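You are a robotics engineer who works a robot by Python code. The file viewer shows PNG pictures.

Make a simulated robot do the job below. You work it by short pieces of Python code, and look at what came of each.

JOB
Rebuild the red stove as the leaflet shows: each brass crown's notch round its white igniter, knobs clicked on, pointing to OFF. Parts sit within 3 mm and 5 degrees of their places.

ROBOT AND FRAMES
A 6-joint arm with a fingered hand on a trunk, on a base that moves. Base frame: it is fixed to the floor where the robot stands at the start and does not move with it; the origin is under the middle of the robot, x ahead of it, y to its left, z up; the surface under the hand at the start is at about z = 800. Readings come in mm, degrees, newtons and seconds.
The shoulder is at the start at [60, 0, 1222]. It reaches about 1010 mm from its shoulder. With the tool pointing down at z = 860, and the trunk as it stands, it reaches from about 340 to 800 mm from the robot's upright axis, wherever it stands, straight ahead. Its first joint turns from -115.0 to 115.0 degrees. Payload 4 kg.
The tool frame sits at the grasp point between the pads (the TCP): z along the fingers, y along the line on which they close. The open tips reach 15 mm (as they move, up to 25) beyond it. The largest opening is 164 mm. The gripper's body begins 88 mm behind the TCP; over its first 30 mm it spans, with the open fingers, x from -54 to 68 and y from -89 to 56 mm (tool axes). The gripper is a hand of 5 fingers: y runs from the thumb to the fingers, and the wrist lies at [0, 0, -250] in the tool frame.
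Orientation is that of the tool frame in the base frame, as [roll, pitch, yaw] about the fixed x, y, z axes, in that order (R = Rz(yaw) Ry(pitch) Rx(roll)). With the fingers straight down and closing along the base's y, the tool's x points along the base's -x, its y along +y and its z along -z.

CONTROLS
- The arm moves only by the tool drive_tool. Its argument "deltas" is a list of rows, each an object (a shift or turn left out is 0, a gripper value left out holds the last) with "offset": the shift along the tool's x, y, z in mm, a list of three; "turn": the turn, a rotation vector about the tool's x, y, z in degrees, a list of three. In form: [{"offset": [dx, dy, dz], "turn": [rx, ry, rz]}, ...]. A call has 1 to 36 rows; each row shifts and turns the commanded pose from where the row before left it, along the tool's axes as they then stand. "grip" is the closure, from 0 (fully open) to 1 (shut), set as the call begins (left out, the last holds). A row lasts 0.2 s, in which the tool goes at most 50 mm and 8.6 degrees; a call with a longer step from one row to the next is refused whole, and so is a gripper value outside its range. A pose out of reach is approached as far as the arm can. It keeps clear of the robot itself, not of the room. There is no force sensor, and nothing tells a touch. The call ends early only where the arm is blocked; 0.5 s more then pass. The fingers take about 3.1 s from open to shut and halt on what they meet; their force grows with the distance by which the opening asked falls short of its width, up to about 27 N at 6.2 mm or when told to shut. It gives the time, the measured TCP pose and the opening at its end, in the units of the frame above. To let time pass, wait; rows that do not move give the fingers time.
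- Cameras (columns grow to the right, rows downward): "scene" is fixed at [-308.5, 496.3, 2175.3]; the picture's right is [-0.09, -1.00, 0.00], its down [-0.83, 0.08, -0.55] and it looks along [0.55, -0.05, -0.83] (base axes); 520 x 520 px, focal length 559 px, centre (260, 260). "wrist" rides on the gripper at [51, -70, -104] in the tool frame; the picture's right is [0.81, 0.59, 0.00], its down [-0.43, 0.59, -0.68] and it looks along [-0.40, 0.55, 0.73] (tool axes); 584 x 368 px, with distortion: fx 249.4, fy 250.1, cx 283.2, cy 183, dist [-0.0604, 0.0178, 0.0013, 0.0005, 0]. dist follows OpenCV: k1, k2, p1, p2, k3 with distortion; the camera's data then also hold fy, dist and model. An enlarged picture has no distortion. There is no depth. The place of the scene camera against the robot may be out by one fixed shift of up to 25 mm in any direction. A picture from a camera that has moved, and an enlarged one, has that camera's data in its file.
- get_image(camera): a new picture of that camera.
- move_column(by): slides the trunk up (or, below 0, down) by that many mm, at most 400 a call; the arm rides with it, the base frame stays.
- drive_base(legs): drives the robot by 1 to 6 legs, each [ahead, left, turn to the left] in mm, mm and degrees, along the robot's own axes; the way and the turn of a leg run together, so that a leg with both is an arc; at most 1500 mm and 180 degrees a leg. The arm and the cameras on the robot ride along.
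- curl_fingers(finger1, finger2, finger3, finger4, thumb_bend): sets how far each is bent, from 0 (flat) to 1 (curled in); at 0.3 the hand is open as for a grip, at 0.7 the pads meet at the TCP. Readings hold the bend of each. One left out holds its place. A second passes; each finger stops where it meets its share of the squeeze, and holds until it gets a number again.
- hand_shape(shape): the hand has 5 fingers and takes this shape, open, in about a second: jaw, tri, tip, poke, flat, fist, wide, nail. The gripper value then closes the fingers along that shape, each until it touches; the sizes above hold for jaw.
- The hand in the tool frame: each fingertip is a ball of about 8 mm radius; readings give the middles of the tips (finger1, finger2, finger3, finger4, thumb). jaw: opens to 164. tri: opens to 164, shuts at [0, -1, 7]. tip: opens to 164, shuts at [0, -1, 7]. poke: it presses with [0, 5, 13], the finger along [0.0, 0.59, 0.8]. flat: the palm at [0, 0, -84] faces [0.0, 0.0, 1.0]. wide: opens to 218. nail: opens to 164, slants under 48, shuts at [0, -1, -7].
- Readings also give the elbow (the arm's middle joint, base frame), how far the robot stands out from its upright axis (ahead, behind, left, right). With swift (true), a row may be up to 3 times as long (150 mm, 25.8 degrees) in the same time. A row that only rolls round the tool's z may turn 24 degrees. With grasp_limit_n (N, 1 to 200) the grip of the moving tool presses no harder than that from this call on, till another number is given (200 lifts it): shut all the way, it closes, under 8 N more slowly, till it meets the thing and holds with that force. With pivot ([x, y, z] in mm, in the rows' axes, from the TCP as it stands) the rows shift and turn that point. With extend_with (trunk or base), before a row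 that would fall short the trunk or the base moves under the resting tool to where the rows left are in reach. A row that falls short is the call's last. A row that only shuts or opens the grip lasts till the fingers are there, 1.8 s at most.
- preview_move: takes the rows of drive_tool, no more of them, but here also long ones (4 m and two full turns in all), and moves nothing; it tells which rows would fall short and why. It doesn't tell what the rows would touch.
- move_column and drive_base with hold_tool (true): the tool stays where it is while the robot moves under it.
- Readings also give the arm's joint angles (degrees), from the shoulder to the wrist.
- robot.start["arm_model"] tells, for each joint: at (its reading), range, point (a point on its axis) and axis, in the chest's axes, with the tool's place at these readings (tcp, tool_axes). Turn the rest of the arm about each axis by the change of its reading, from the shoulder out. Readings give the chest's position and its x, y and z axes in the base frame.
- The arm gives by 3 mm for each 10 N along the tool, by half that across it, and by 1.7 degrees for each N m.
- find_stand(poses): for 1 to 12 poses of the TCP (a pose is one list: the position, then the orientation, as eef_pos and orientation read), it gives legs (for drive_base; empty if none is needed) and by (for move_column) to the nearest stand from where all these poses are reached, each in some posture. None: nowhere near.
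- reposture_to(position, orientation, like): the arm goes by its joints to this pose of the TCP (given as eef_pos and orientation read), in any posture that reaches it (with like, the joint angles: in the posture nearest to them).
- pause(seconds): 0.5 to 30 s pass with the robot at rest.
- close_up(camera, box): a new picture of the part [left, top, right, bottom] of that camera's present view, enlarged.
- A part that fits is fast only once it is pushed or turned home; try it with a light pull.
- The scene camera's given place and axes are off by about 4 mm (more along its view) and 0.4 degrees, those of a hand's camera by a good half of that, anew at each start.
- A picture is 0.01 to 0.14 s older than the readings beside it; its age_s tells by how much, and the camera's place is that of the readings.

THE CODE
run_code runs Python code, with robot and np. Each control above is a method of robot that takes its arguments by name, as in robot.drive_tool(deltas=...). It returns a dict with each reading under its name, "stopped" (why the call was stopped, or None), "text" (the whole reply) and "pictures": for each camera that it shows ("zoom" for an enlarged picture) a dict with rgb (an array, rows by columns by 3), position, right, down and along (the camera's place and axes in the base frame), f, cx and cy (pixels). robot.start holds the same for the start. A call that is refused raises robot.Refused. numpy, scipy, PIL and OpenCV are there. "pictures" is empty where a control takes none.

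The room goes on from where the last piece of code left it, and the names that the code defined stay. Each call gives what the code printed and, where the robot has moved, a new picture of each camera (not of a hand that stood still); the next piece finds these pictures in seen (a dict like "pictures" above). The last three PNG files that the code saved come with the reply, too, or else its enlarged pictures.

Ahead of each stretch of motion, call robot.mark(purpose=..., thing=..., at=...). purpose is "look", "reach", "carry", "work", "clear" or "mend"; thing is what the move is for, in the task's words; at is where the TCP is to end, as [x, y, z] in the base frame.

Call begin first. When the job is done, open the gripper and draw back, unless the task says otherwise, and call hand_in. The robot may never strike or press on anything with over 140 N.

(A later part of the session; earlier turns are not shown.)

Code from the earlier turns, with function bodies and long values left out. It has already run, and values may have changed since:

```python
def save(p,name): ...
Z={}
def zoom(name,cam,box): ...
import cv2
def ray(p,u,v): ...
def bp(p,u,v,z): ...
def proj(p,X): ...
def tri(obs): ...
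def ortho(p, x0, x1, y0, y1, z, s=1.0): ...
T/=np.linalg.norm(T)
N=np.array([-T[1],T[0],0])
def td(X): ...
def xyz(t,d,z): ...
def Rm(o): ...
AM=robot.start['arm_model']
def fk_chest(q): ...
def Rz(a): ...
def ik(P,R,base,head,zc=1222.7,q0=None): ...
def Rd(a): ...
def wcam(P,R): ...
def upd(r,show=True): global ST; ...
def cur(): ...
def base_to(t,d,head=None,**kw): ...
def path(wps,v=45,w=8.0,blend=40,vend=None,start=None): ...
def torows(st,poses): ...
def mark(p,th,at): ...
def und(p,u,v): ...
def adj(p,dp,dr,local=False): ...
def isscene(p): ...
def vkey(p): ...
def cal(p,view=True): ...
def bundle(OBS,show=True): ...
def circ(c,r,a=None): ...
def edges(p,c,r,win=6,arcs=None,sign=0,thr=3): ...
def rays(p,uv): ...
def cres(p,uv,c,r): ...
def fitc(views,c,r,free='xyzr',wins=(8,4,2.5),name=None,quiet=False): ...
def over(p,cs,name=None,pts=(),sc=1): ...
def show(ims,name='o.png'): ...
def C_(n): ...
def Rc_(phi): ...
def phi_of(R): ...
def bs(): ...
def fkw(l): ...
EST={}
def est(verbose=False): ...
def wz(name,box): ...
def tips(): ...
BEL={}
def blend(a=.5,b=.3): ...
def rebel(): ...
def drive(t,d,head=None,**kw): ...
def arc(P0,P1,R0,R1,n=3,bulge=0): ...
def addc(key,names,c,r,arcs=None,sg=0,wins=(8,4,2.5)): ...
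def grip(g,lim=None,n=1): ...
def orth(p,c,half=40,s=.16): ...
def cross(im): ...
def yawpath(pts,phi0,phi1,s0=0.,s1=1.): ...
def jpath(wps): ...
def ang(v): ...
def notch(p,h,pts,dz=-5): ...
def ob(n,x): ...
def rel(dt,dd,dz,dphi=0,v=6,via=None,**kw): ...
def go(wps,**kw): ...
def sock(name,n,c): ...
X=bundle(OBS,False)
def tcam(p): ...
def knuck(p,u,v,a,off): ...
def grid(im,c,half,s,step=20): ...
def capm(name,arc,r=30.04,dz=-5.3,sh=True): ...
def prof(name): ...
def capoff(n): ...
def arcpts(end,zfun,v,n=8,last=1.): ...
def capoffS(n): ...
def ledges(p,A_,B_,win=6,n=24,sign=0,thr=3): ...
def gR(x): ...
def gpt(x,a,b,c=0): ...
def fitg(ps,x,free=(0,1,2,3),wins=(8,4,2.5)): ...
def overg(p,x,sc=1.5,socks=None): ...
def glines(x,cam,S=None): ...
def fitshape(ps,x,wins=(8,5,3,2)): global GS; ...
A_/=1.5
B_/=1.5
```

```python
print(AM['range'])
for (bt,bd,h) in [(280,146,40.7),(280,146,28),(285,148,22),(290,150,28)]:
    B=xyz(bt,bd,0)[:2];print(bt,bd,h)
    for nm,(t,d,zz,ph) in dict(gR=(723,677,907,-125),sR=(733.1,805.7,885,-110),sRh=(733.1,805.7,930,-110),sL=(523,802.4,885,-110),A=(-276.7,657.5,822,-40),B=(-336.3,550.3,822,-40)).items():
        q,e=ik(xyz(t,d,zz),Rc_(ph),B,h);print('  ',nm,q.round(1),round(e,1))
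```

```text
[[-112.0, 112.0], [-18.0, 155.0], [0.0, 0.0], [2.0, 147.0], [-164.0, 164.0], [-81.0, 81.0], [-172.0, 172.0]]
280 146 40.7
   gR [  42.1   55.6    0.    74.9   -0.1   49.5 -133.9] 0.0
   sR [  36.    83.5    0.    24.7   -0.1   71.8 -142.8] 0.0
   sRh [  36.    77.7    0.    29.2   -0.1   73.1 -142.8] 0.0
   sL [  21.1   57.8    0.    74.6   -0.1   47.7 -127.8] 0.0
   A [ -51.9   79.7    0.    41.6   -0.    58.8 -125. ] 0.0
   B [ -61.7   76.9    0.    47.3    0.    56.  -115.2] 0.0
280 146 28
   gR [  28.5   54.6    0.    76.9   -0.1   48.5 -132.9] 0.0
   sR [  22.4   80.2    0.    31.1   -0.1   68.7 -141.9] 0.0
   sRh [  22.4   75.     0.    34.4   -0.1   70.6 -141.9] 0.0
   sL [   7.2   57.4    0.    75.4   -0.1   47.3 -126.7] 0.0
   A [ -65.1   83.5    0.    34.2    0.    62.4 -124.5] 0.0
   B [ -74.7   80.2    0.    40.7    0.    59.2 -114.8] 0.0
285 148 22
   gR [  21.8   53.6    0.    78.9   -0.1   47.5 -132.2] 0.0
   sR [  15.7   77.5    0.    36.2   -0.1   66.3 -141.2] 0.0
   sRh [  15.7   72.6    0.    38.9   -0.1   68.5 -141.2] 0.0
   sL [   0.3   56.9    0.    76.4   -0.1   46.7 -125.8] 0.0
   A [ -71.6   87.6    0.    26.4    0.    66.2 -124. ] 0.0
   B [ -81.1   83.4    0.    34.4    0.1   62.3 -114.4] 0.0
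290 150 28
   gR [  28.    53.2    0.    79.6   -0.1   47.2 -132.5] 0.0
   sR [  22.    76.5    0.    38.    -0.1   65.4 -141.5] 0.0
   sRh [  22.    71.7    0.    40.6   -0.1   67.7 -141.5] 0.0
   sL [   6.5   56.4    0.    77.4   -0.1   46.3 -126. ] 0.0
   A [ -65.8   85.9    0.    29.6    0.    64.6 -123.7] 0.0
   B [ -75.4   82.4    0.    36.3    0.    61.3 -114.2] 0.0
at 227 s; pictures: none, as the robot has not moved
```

```python
blend(.5)
w=yawpath([(-368,885,915,14),(-290,830,958,26),(-60,750,975,32),(170,722,976,26),(200,720,976,12)],-125.7,-117.6,0.15,.95)
jpath(w)
r=go(w,blend=45);print(r['fingertips'])
r=drive(282,146,33);print(r['text'][:200]);blend(.5)
print(r['fingertips'])
z=wz('g2m',[100,20,480,260]);Pn=td(EST['P'])
g2=fitg([z],[Pn[0]+12.4,Pn[1]-1.5,Pn[2]+3.6,phi_of(EST['R'])+126.2,0,0],free=(0,1,2,3),wins=(8,4,2.5));g2b=fitg([z],g2,free=(0,1,2,3,4,5),wins=(2.5,2));print('offset',(g2[:3]-td(EST['P'])).round(1))
S2=[td(X[k]) for k in ['soB','soD','soA']]+[np.array([811,603.3,871])]
show([overg(z,g2,2,S2)],'a.png')
```

```text
[-368.  885.  915.] -126 [-18.   68.9   0.   48.   -0.1  63.2 -72.9] 0.0
[-326.8  855.9  937.7] -126 [-15.4  58.5   0.   64.3  -0.1  57.3 -75.5] 0.0
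[-290.  830.  958.] -125 [-12.8  51.    0.   75.1  -0.1  54.1 -78.8] 0.0
[-213.4  803.4  963.7] -124 [ -6.3  44.9   0.   85.4  -0.1  49.9 -86.6] 0.0
[-90.3 760.5 972.8] -122 [   5.7   38.4    0.    95.4   -0.1   46.3 -100.7] 0.0
[-60. 750. 975.] -121 [   8.9   37.4    0.    96.8   -0.1   45.9 -104.4] 0.0
[ 37.7 738.1 975.4] -120 [  18.7   39.     0.    93.8   -0.1   47.2 -115.8] 0.0
[167.4 722.3 976. ] -118 [  30.7   44.6    0.    83.6   -0.1   51.8 -129.8] 0.0
[170. 722. 976.] -118 [  30.9   44.8    0.    83.3   -0.1   51.9 -130. ] 0.0
[200. 720. 976.] -118 [  33.3   46.9    0.    79.4   -0.1   53.7 -132.4] 0.0
t 233.6 stop None td [198.9 721.5 975. ] ori [179.9, -0.1, -130.1] w 160.1 q [33.7, 46.5, 0.0, 79.9, 0.1, 53.5, -132.8] base [-157.9  137.4] 40.7
est [198.8 720.5 975.2] phi -117.76 tilt [-0.1 -0. ] | eef [ 0.2  1.  -0.2] cam [-0.1 -1.2 -0.5] fk [-0.   0.1  0.3]
  est-cmd [-1.2  0.5 -0.8] [-0.04, 0.12, -0.16]
[[85.8, -29.2, 4.9], [51.0, 73.0, 5.4], [-50.3, 73.0, 6.1], [-82.1, -26.2, 7.3], [-0.2, -95.7, 2.6]]
t 236.8 stop None td [718.8 671.8 974.3] ori [179.8, 0.0, -137.8] w 160.1 q [33.8, 46.6, 0.0, 79.9, 0.2, 53.6, -133.5] base [282.1 146.7] 32.8
est [717.7 670.9 974.2] phi -125.31 tilt [-0.3 -0. ] | eef [1.1 0.8 0.1] cam [-1.3 -0.7 -0.2] fk [ 0.1 -0.   0.1]
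  est-cmd [ 1.1 -3.7 -1.8]
clock: 236.8
eef_pos: [979.5, -92.5, 974.3]
orientation: [179.8, 0.0, -137.8]
width: 160.1
shape: wide
bend: [0.3, 0.31, 0.31, 0.32, 0.31]
fingertips: [[85.8, -29.2, 4.9], [51.0, 73.0, 5.4], [-50.3, 7
[[85.8, -29.2, 4.9], [51.0, 73.0, 5.4], [-50.3, 73.0, 6.1], [-82.1, -26.2, 7.3], [-0.2, -95.7, 2.6]]
grate [730.58, 668.96, 978.62, 0.74, 0.0, 0.0] 154 0.11
grate [730.09, 669.44, 977.71, 0.79, 0.18, 0.43] 154 0.04
offset [12.8 -2.   4.4]
at 237 s; pictures: scene, wrist, a.png
```

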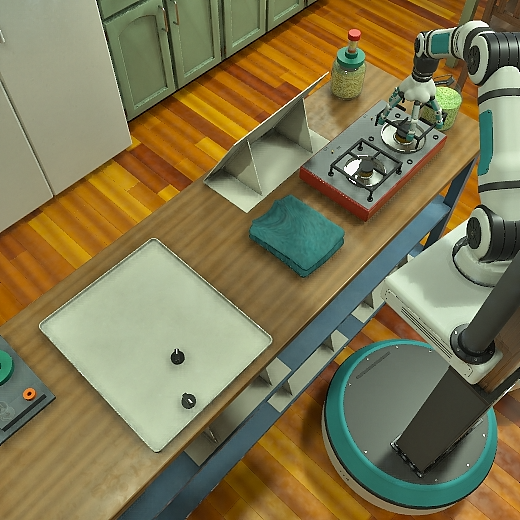

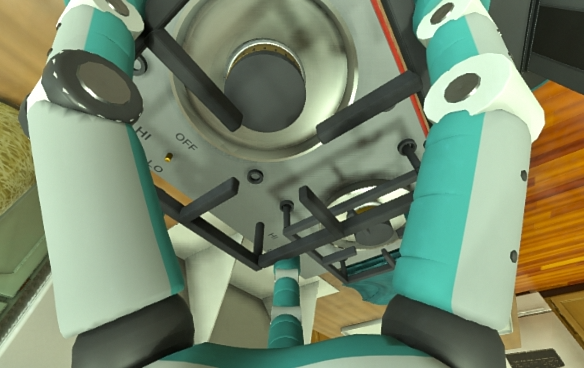

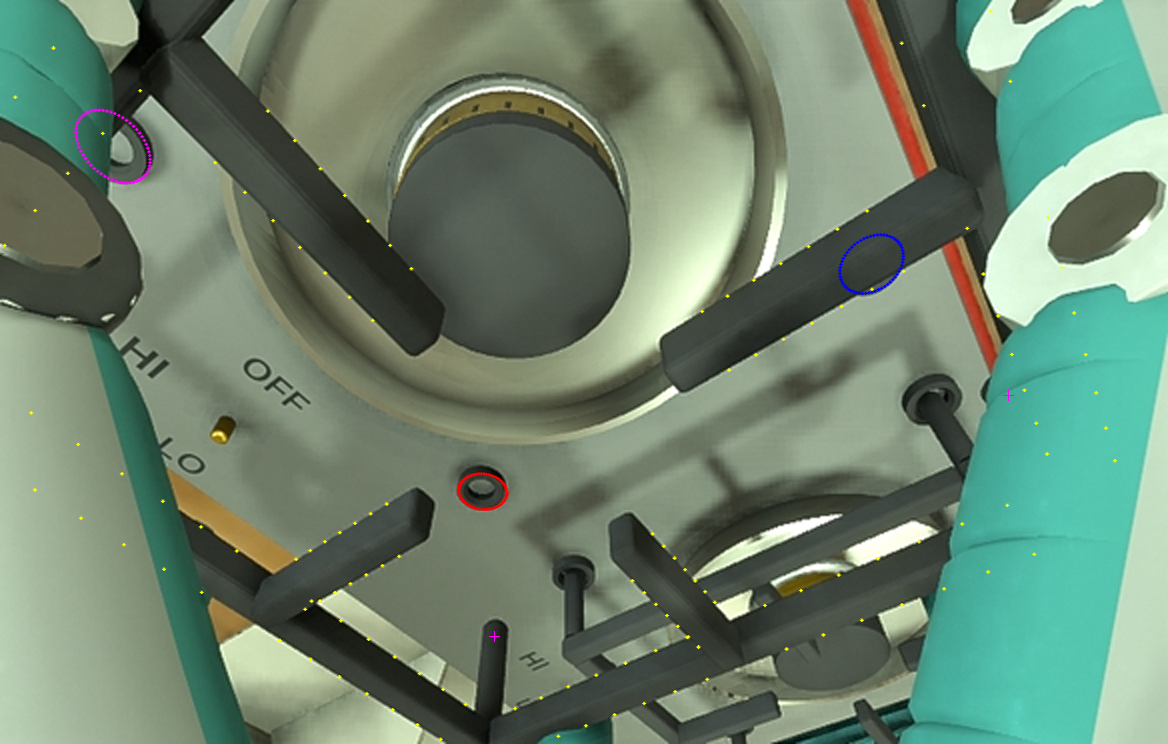

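```python
zs=wz('stR1',[135,120,205,180])
r=go([(BEL['P']+xyz(4.6,7.6,-28),Rz(.05)@BEL['R'],14),(BEL['P']+xyz(4.6,7.6,-56),Rz(.05)@BEL['R'],9)],blend=15)
z=wz('g2n',[100,20,480,260]);Pn=td(EST['P'])
g2=fitg([z],[Pn[0]+12.6,Pn[1]-1.8,Pn[2]+4,phi_of(EST['R'])+126.1,0,0],free=(0,1,2,3),wins=(8,4,2.5));g2b=fitg([z],g2,free=(0,1,2,3,4,5),wins=(2.5,2));print('offset',(g2[:3]-td(EST['P'])).round(1))
za=wz('g2a',[230,190,290,250]);zb=wz('g2b',[390,100,450,160]);zoom('g2s','scene',[365,90,455,180])
show([overg(z,g2,1.5,S2),zs['rgb']],'a.png')
show([overg(za,g2,1.5,S2),overg(zb,g2,1.5,S2)],'b.png')
show([overg(C_('g2s'),g2,2,S2)],'c.png')
```

```text
t 238.4 stop None td [722.  678.  917.2] ori [179.8, 0.0, -137.8] w 160.1 q [33.6, 53.1, 0.0, 77.3, 0.2, 49.7, -133.3] base [282.1 146.7] 32.8
est [721.4 677.8 917.4] phi -125.29 tilt [-0.3 -0.1] | eef [ 0.6  0.3 -0.2] cam [ 0.  -0.2  0.1] fk [-0.3 -0.   0.1]
  est-cmd [-0.4 -2.6 -1.7] [-0.05, 0.2, 0.11]
grate [734.24, 675.79, 921.79, 0.76, 0.0, 0.0] 153 0.11
grate [733.73, 676.28, 920.87, 0.83, 0.14, 0.46] 150 0.04
offset [12.8 -2.   4.4]
at 238 s; pictures: scene, wrist, a.png, b.png, c.png
```

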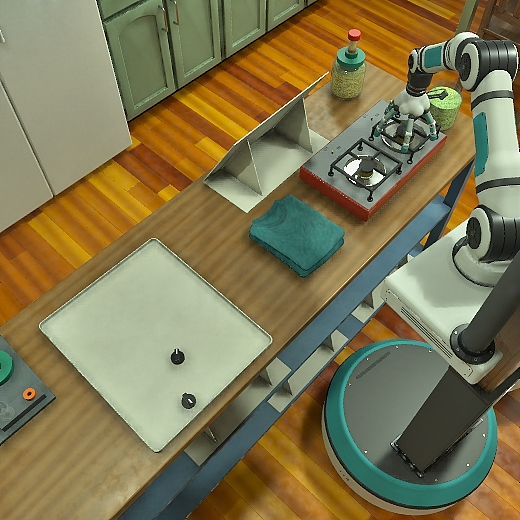

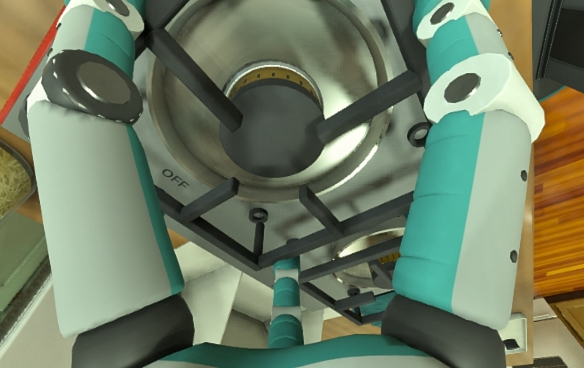

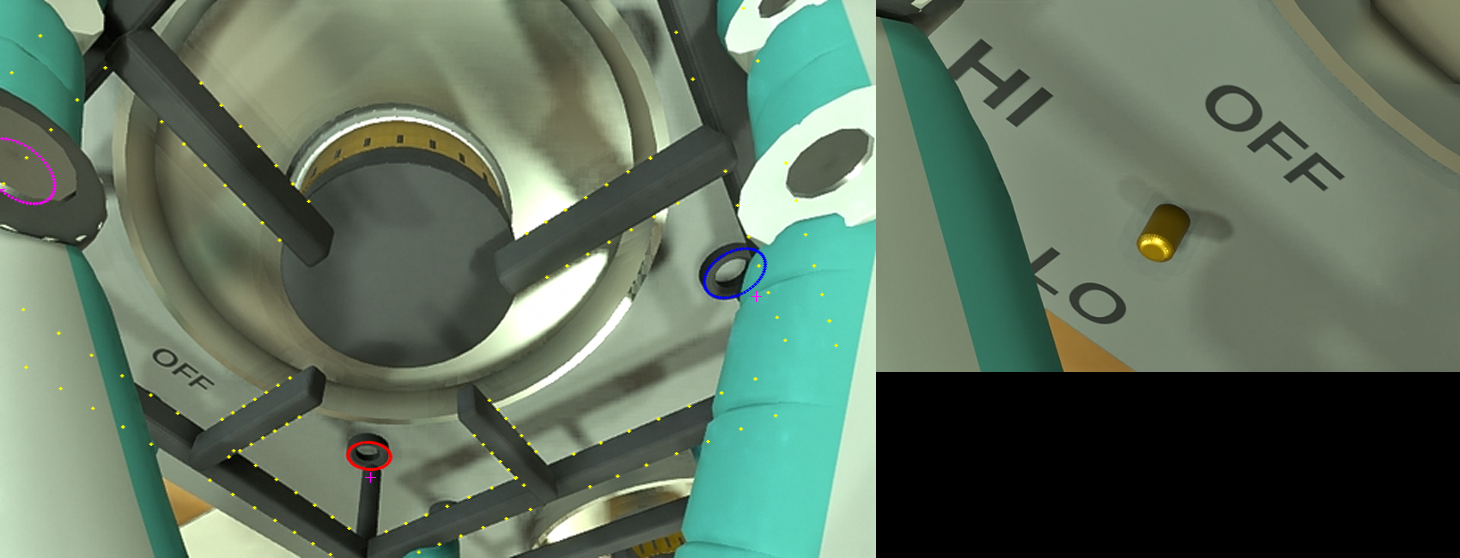

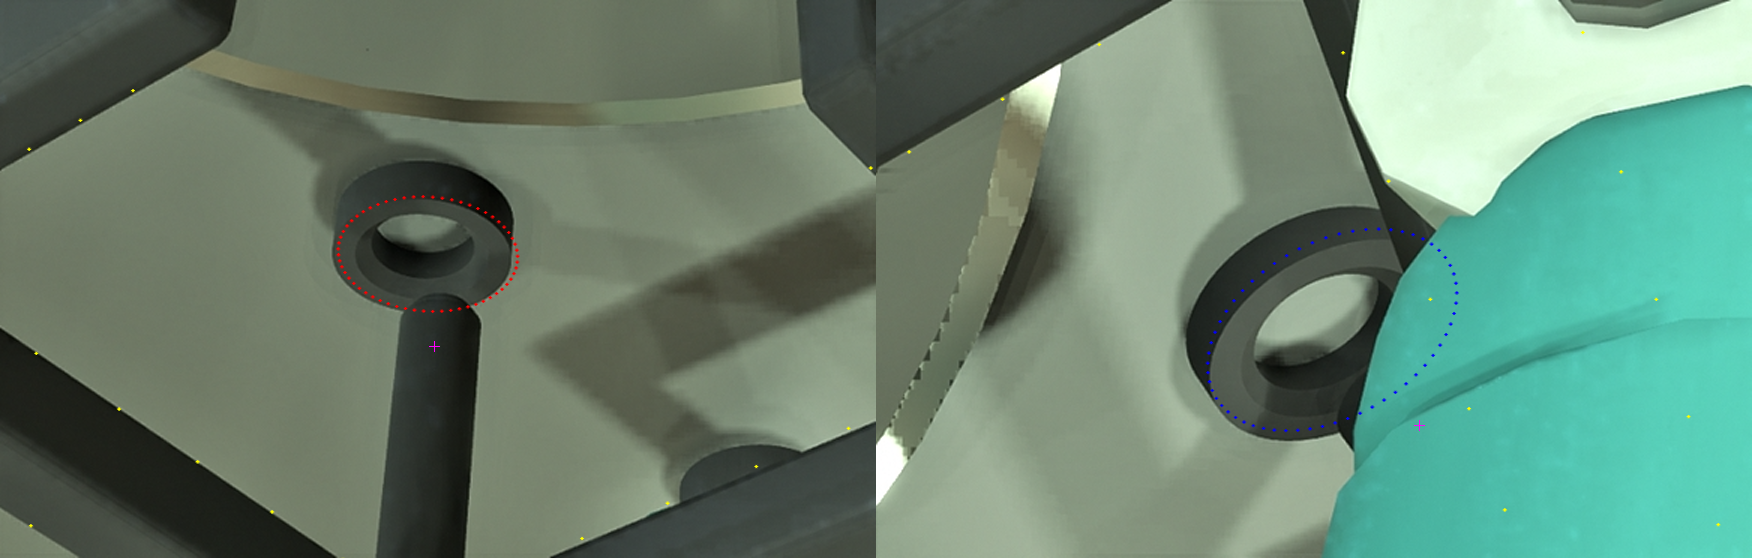

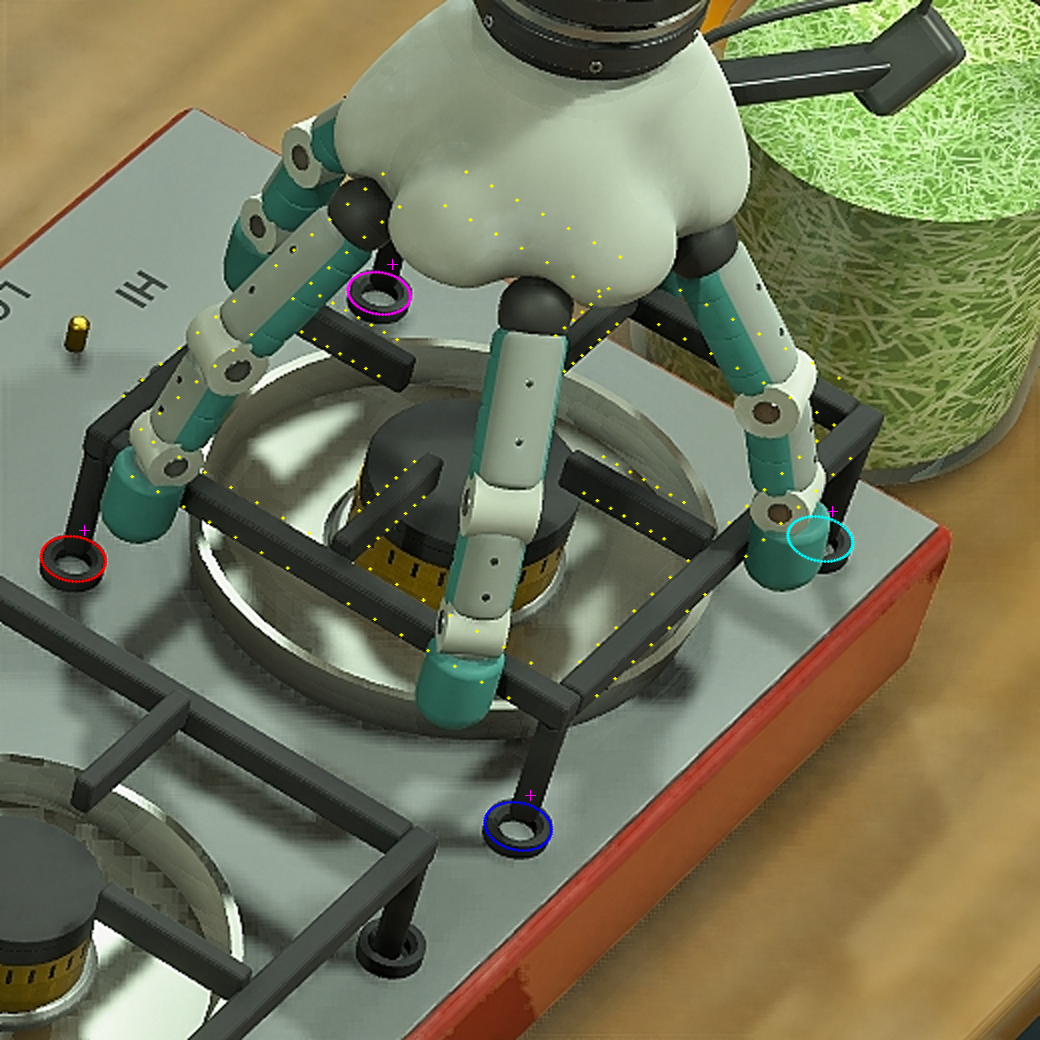

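```python
r=rel(1.0,1.8,-10.8,v=3,via=-2)
print(r['fingertips'])
z=wz('g2o',[100,20,480,260]);Pn=td(EST['P'])
g2=fitg([z],[Pn[0]+12.6,Pn[1]-1.8,Pn[2]+4,phi_of(EST['R'])+126.1,0,0],free=(0,1,2,3),wins=(8,4,2.5));g2b=fitg([z],g2,free=(0,1,2,3,4,5),wins=(2.5,2));print('offset',(g2[:3]-td(EST['P'])).round(1))
za=wz('g2a',[230,190,290,250]);zoom('g2s','scene',[365,90,455,180])
show([overg(z,g2,1.5,S2),za['rgb']],'a.png')
show([overg(C_('g2s'),g2,2,[])],'c.png')
```

```text
t 239.6 stop None td [724.3 679.2 908.7] ori [179.9, -0.2, -137.9] w 160.1 q [33.5, 54.6, 0.0, 76.0, -0.1, 49.5, -132.9] base [282.1 146.7] 32.8
est [723.6 679.5 908.2] phi -125.41 tilt [-0.2 -0.2] | eef [ 0.7 -0.3  0.5] cam [-0.7 -1.  -0.5] fk [-0.   0.6  0. ]
  est-cmd [ 0.8 -2.6 -0.1] [-0.21, 0.06, -0.01]
[[85.8, -29.2, 4.9], [51.0, 73.0, 5.4], [-50.3, 73.0, 6.1], [-82.1, -26.2, 7.3], [-0.2, -95.7, 2.6]]
grate [735.99, 677.73, 911.96, 0.63, 0.0, 0.0] 160 0.07
grate [735.8, 677.98, 911.5, 0.73, -0.07, 0.37] 159 0.02
offset [12.4 -1.8  3.7]
at 240 s; pictures: scene, wrist, a.png, c.png
```

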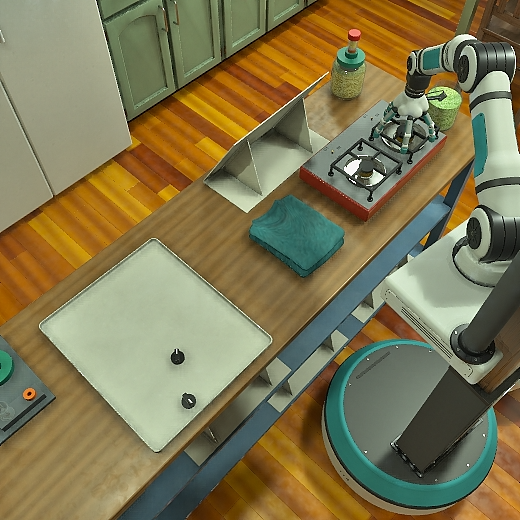

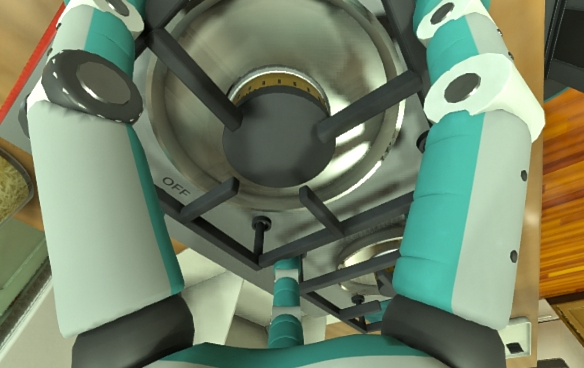

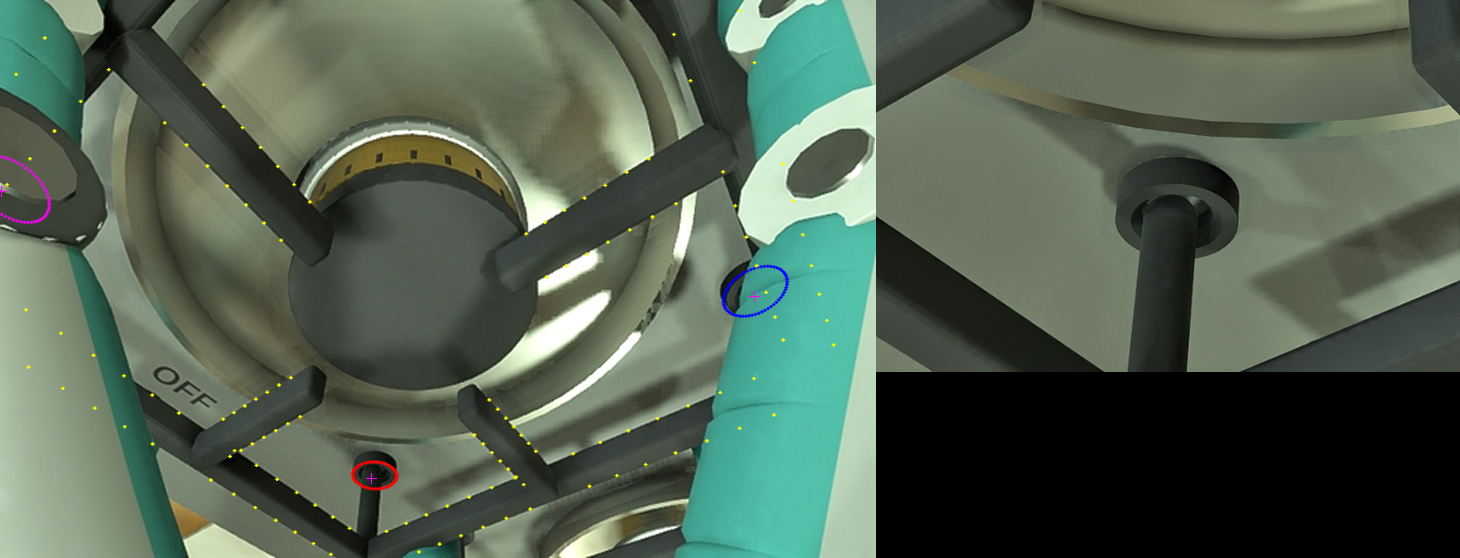

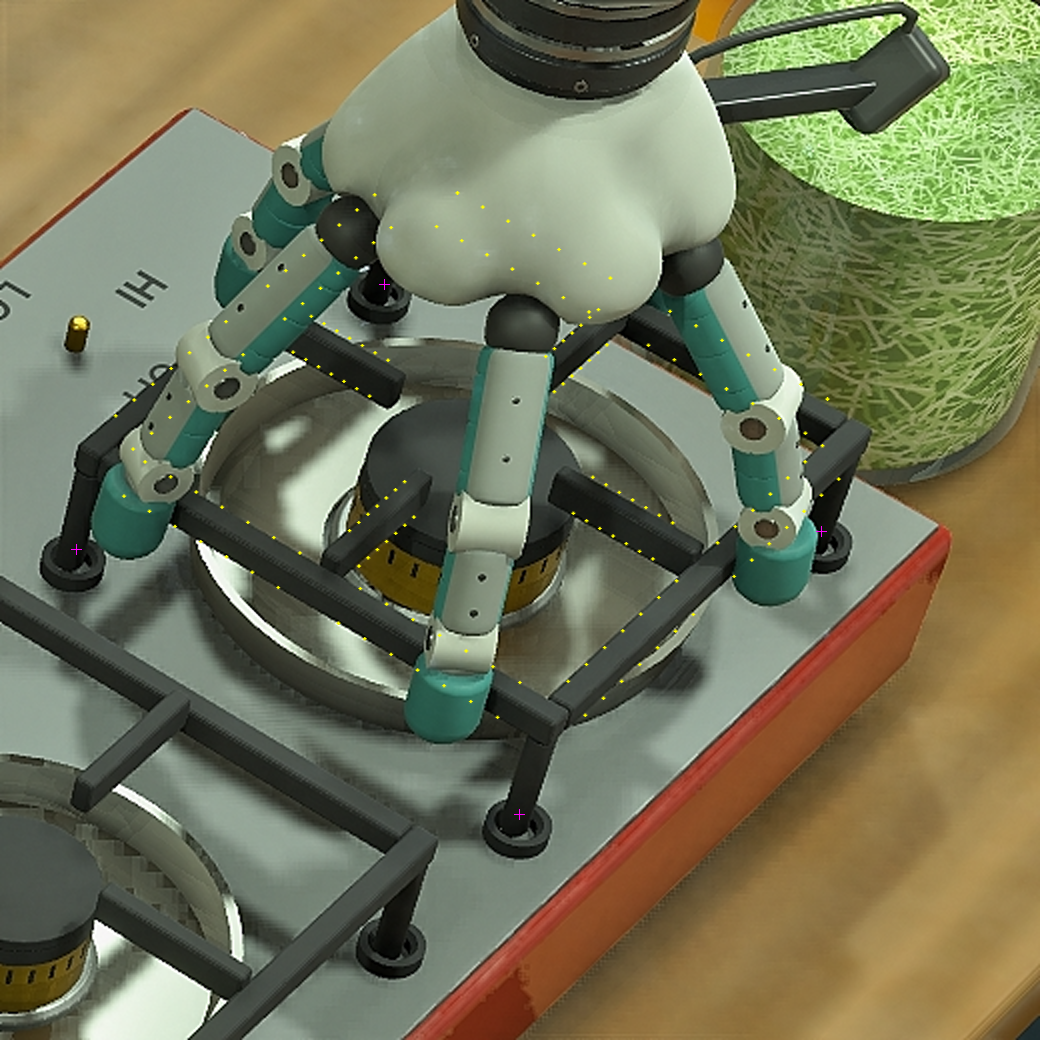

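```python
mark('clear','second grate',xyz(723,678,955))
r=grip(1-197/218)
z=wz('g2p',[100,20,480,260])
g2=fitg([z],g2,free=(0,1,2,3));g2b=fitg([z],g2,free=(0,1,2,3,4,5),wins=(2.5,2))
zoom('kA','scene',[162,341,192,371]);zoom('kB','scene',[173,385,203,415]);zoom('kBw','scene',[150,370,230,450])
show([overg(z,g2,1.5,S2)],'a.png')
show([over(C_('kA'),[(-276.7,657.5,813.2,17.7),(-276.7,657.5,805.2,17.7)]),over(C_('kB'),[(-336.3,550.3,813.2,17.7),(-336.3,550.3,805.2,17.7)]),Z['kBw']['rgb']],'b.png')
print([k for k in Z if 'k' in k.lower()])
```

```text
t 241.3 stop None td [724.  681.2 907.4] ori [179.9, -0.1, -137.9] w 195.8 q [33.5, 54.7, 0.0, 76.0, 0.1, 49.3, -133.1] base [282.1 146.7] 32.8
[0.17, 0.17, 0.17, 0.17, 0.03] [[100.9, -32.9, -3.9], [62.7, 86.0, -4.4], [-62.4, 86.8, -3.7], [-101.1, -33.0, -4.3], [0.5, -107.2, -3.7]]
est [723.1 680.8 906.9] phi -125.35 tilt [-0.2 -0.1] | eef [0.9 0.5 0.5] cam [-0.6 -0.9 -0.9] fk [-0.1  0.2  0.2]
grate [735.0, 678.92, 910.74, 0.73, 0.0, 0.0] 194 0.07
grate [735.03, 678.91, 910.85, 0.71, -0.07, -0.1] 193 0.01
['v21bk', 'v23bk', 'v36k', 'v36k2', 'v52k', 'kA', 'kB', 'v57k', 'v61k', 'bk5', 'bk6', 'g2k', 'kBw']
at 241 s; pictures: scene, wrist, a.png, b.png
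```

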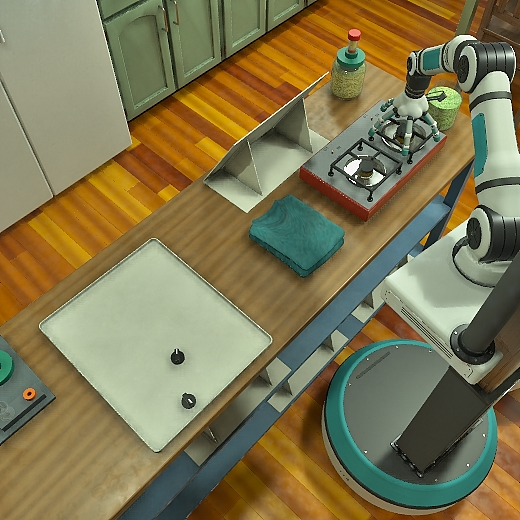

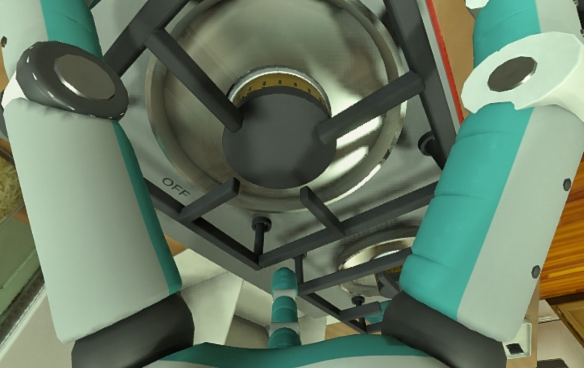

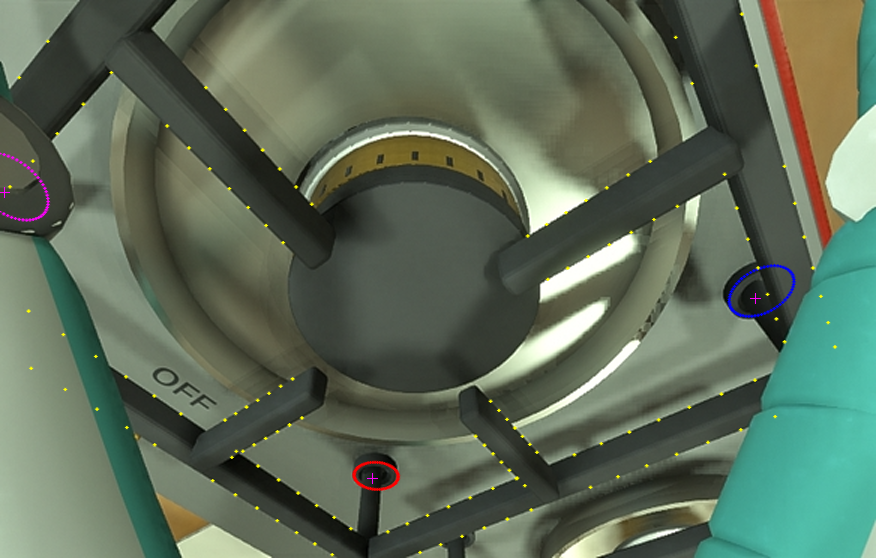

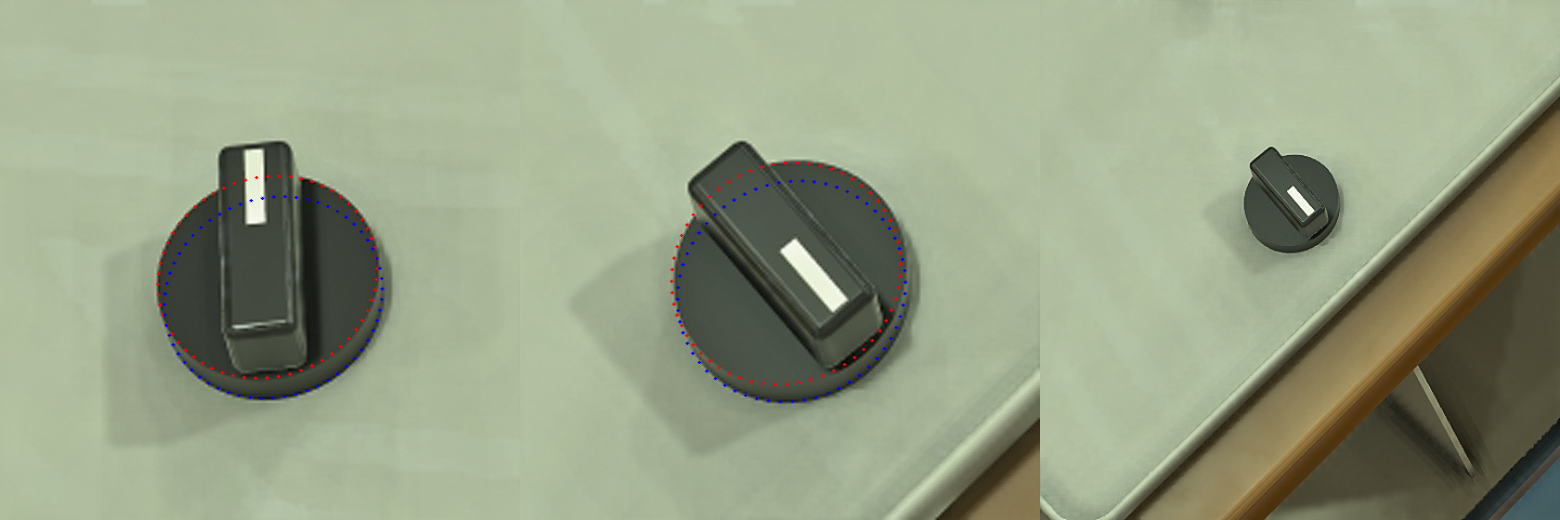

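```python
show([Z[k]['rgb'] for k in ['v36k','v36k2','v52k']],'a.png');show([Z[k]['rgb'] for k in ['v57k','v61k']],'b.png')
for k in ['v36k','v36k2','v52k','v57k','v61k']: print(k,td(np.array(Z[k]['position'])),Z[k]['f'])
def white(p,zz,c0,rad=20,thr=None):
    """white mark: pixels -> plane zz; centre, direction, size"""
    g=p['rgb'].astype(float).min(2)
    m0=np.zeros(g.shape,np.uint8);cv2.fillPoly(m0,[proj(p,circ(xyz(c0[0],c0[1],zz),rad,np.radians(np.arange(0,360,10.)))).round().astype(np.int32)],1)
    hi=np.percentile(g[m0>0],99.3);lo=np.percentile(g[m0>0],20)
    n,lab,st,ce=cv2.connectedComponentsWithStats(((g>(hi+lo)/2)).astype(np.uint8))
    best=None
    for i in range(1,n):
        mk=lab==i
        if (mk&(m0==0)).any() or mk.sum()<30: continue
        if best is None or mk.sum()>best.sum(): best=mk
    v,u=np.nonzero(best);d=rays(p,np.c_[u,v].astype(float));o=np.array(p['position']);Q=o+d*((zz-o[2])/d[:,2])[:,None]
    Q=np.c_[Q@T,Q@N];c=Q.mean(0);w,V=np.linalg.eigh(np.cov(Q.T));a=V[:,1]
    if a@(c-np.array(c0[:2]))<0:a=-a
    return c,np.degrees(np.arctan2(-a[0],a[1])),np.sqrt(12*w)
for k,c in [('kA',(-276.7,657.5)),('kB',(-336.3,550.3))]: print(k,white(C_(k),829.4,c))
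```

```text
v36k [-220.3  831.4  924.2] 1390.1
v36k2 [-220.3  831.4  924.2] 1682.3
v52k [-136.2  555.4  964.8] 1533.3
v57k [-92.  592.3 960.5] 1157.2
v61k [-194.2  630.9  949.2] 913.1
kA (array([-271.2,  663.8]), np.float64(-40.2581386431456), array([ 3. , 13.1]))
kB (array([-336.4,  541.4]), np.float64(175.67195436686782), array([ 3. , 13.1]))
at 241 s; pictures: a.png, b.png
```

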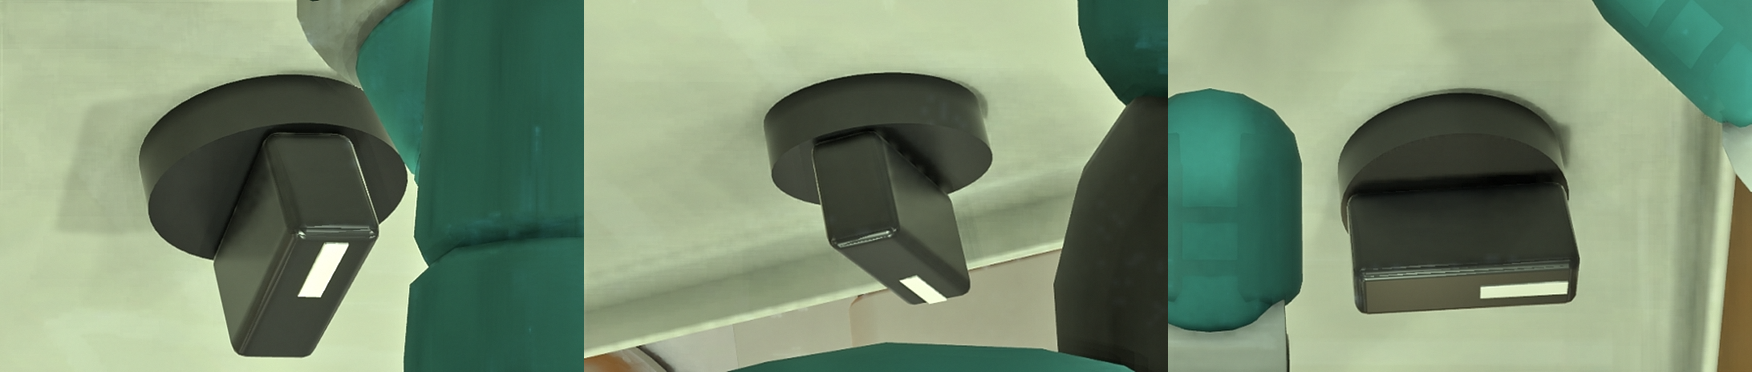

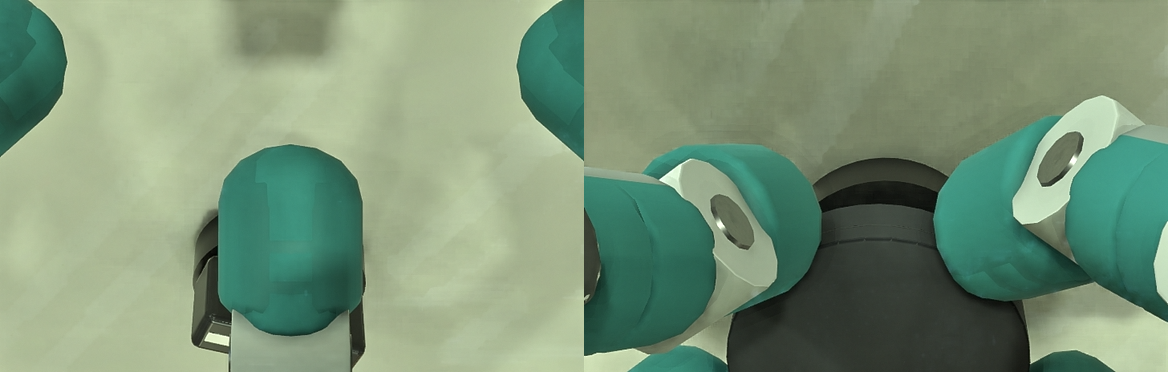

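```python
blend(.5);Pn=td(BEL['P'])
r=go([(xyz(Pn[0],Pn[1],925),BEL['R'],14),(xyz(Pn[0]-5,Pn[1],955),BEL['R'],22)],blend=15)
def kdir(a): a=np.radians(a);return np.array([-np.sin(a),np.cos(a)])
cB=np.array([-336.3,550.3]);aB=175.7;tB=cB-6*kdir(aB);print(tB)
mark('reach','first knob',xyz(*tB,828.4))
w=yawpath([(600,682,966,36),(300,690,966,46),(-50,630,935,46),(-290,565,890,32),(tB[0],tB[1],876,14),(tB[0],tB[1],864,8)],-125.4,aB-288,0.1,.9)
jpath(w)
r=go(w,grip=1-52/218,lim=20,blend=50)
print(r['fingertips'],r['bend'])
z=wz('kB1',[220,70,350,200]);zoom('gr','scene',[320,90,455,225])
show([over(z,[(-336.3,550.3,813.2,17.7),(-336.3,550.3,805.2,17.7)],sc=2)],'a.png');show([cv2.resize(Z['gr']['rgb'].astype('uint8'),None,fx=2,fy=2,interpolation=cv2.INTER_CUBIC)],'b.png')
```

```text
t 242.3 stop None td [720.  680.1 955.1] ori [179.9, -0.1, -137.9] w 196.6 q [33.2, 49.6, 0.0, 77.7, 0.1, 52.8, -132.8] base [282.1 146.7] 32.8
est [718.7 680.1 954.5] phi -125.36 tilt [-0.1 -0.1] | eef [ 1.3 -0.   0.6] cam [-0.4 -0.7  0.1] fk [-0.5  0.4 -0.3]
  est-cmd [ 0.7 -1.4 -0.5] [-0.03, 0.02, 0.02]
[-335.9  556.3]
[609.6 682.  965.1] -125 [  24.8   39.8    0.    94.2   -0.    46.  -124.2] 0.0
[600. 682. 966.] -125 [  24.    39.1    0.    95.4   -0.    45.6 -123.5] 0.0
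[392.  687.5 966. ] -122 [   2.9   30.2    0.   111.3   -0.    38.6 -105.5] 0.0
[300. 690. 966.] -121 [ -7.9  29.4   0.  112.8  -0.   38.  -96.1] 0.0
[176.6 668.9 955.1] -119 [-22.8  29.9   0.  114.1  -0.   36.1 -83.1] 0.0
[-37.1 632.2 936.1] -116 [-46.4  39.    0.  101.3   0.   39.7 -62.8] 0.0
[-50. 630. 935.] -115 [-47.6  39.9   0.  100.    0.   40.2 -61.8] 0.0
[-244.3  577.4  898.6] -112 [-64.   57.8   0.   72.2   0.   50.1 -48.5] 0.0
[-290.  565.  890.] -112 [-67.   63.9   0.   61.7   0.   54.5 -45.4] 0.0
[-335.9  556.3  876. ] -112 [-69.5  73.    0.   46.3   0.   60.8 -42.9] 0.0
[-335.9  556.3  864. ] -112 [-69.5  74.4   0.   45.4   0.   60.3 -42.9] 0.0
t 250.0 stop None td [-335.7  554.2  865.4] ori [-179.8, 0.2, -124.8] w 50.9 q [-69.8, 71.4, 0.0, 50.2, -0.2, 58.1, -42.7] base [282.1 146.7] 32.8
est [-336.4  553.   865.7] phi -112.32 tilt [0.  0.2] | eef [ 0.8  1.3 -0.3] cam [ 1.  -1.1 -0.9] fk [-0.9 -0.1  0.6]
  est-cmd [-0.6 -3.3  1.7] [0.24, -0.03, -0.02]
[[32.0, -10.7, 5.6], [20.6, 28.5, 7.0], [-19.9, 27.5, 7.7], [-31.9, -10.6, 7.0], [-0.5, -34.0, 6.9]] [0.58, 0.57, 0.57, 0.57, 0.58]
at 250 s; pictures: scene, wrist, a.png, b.png
```

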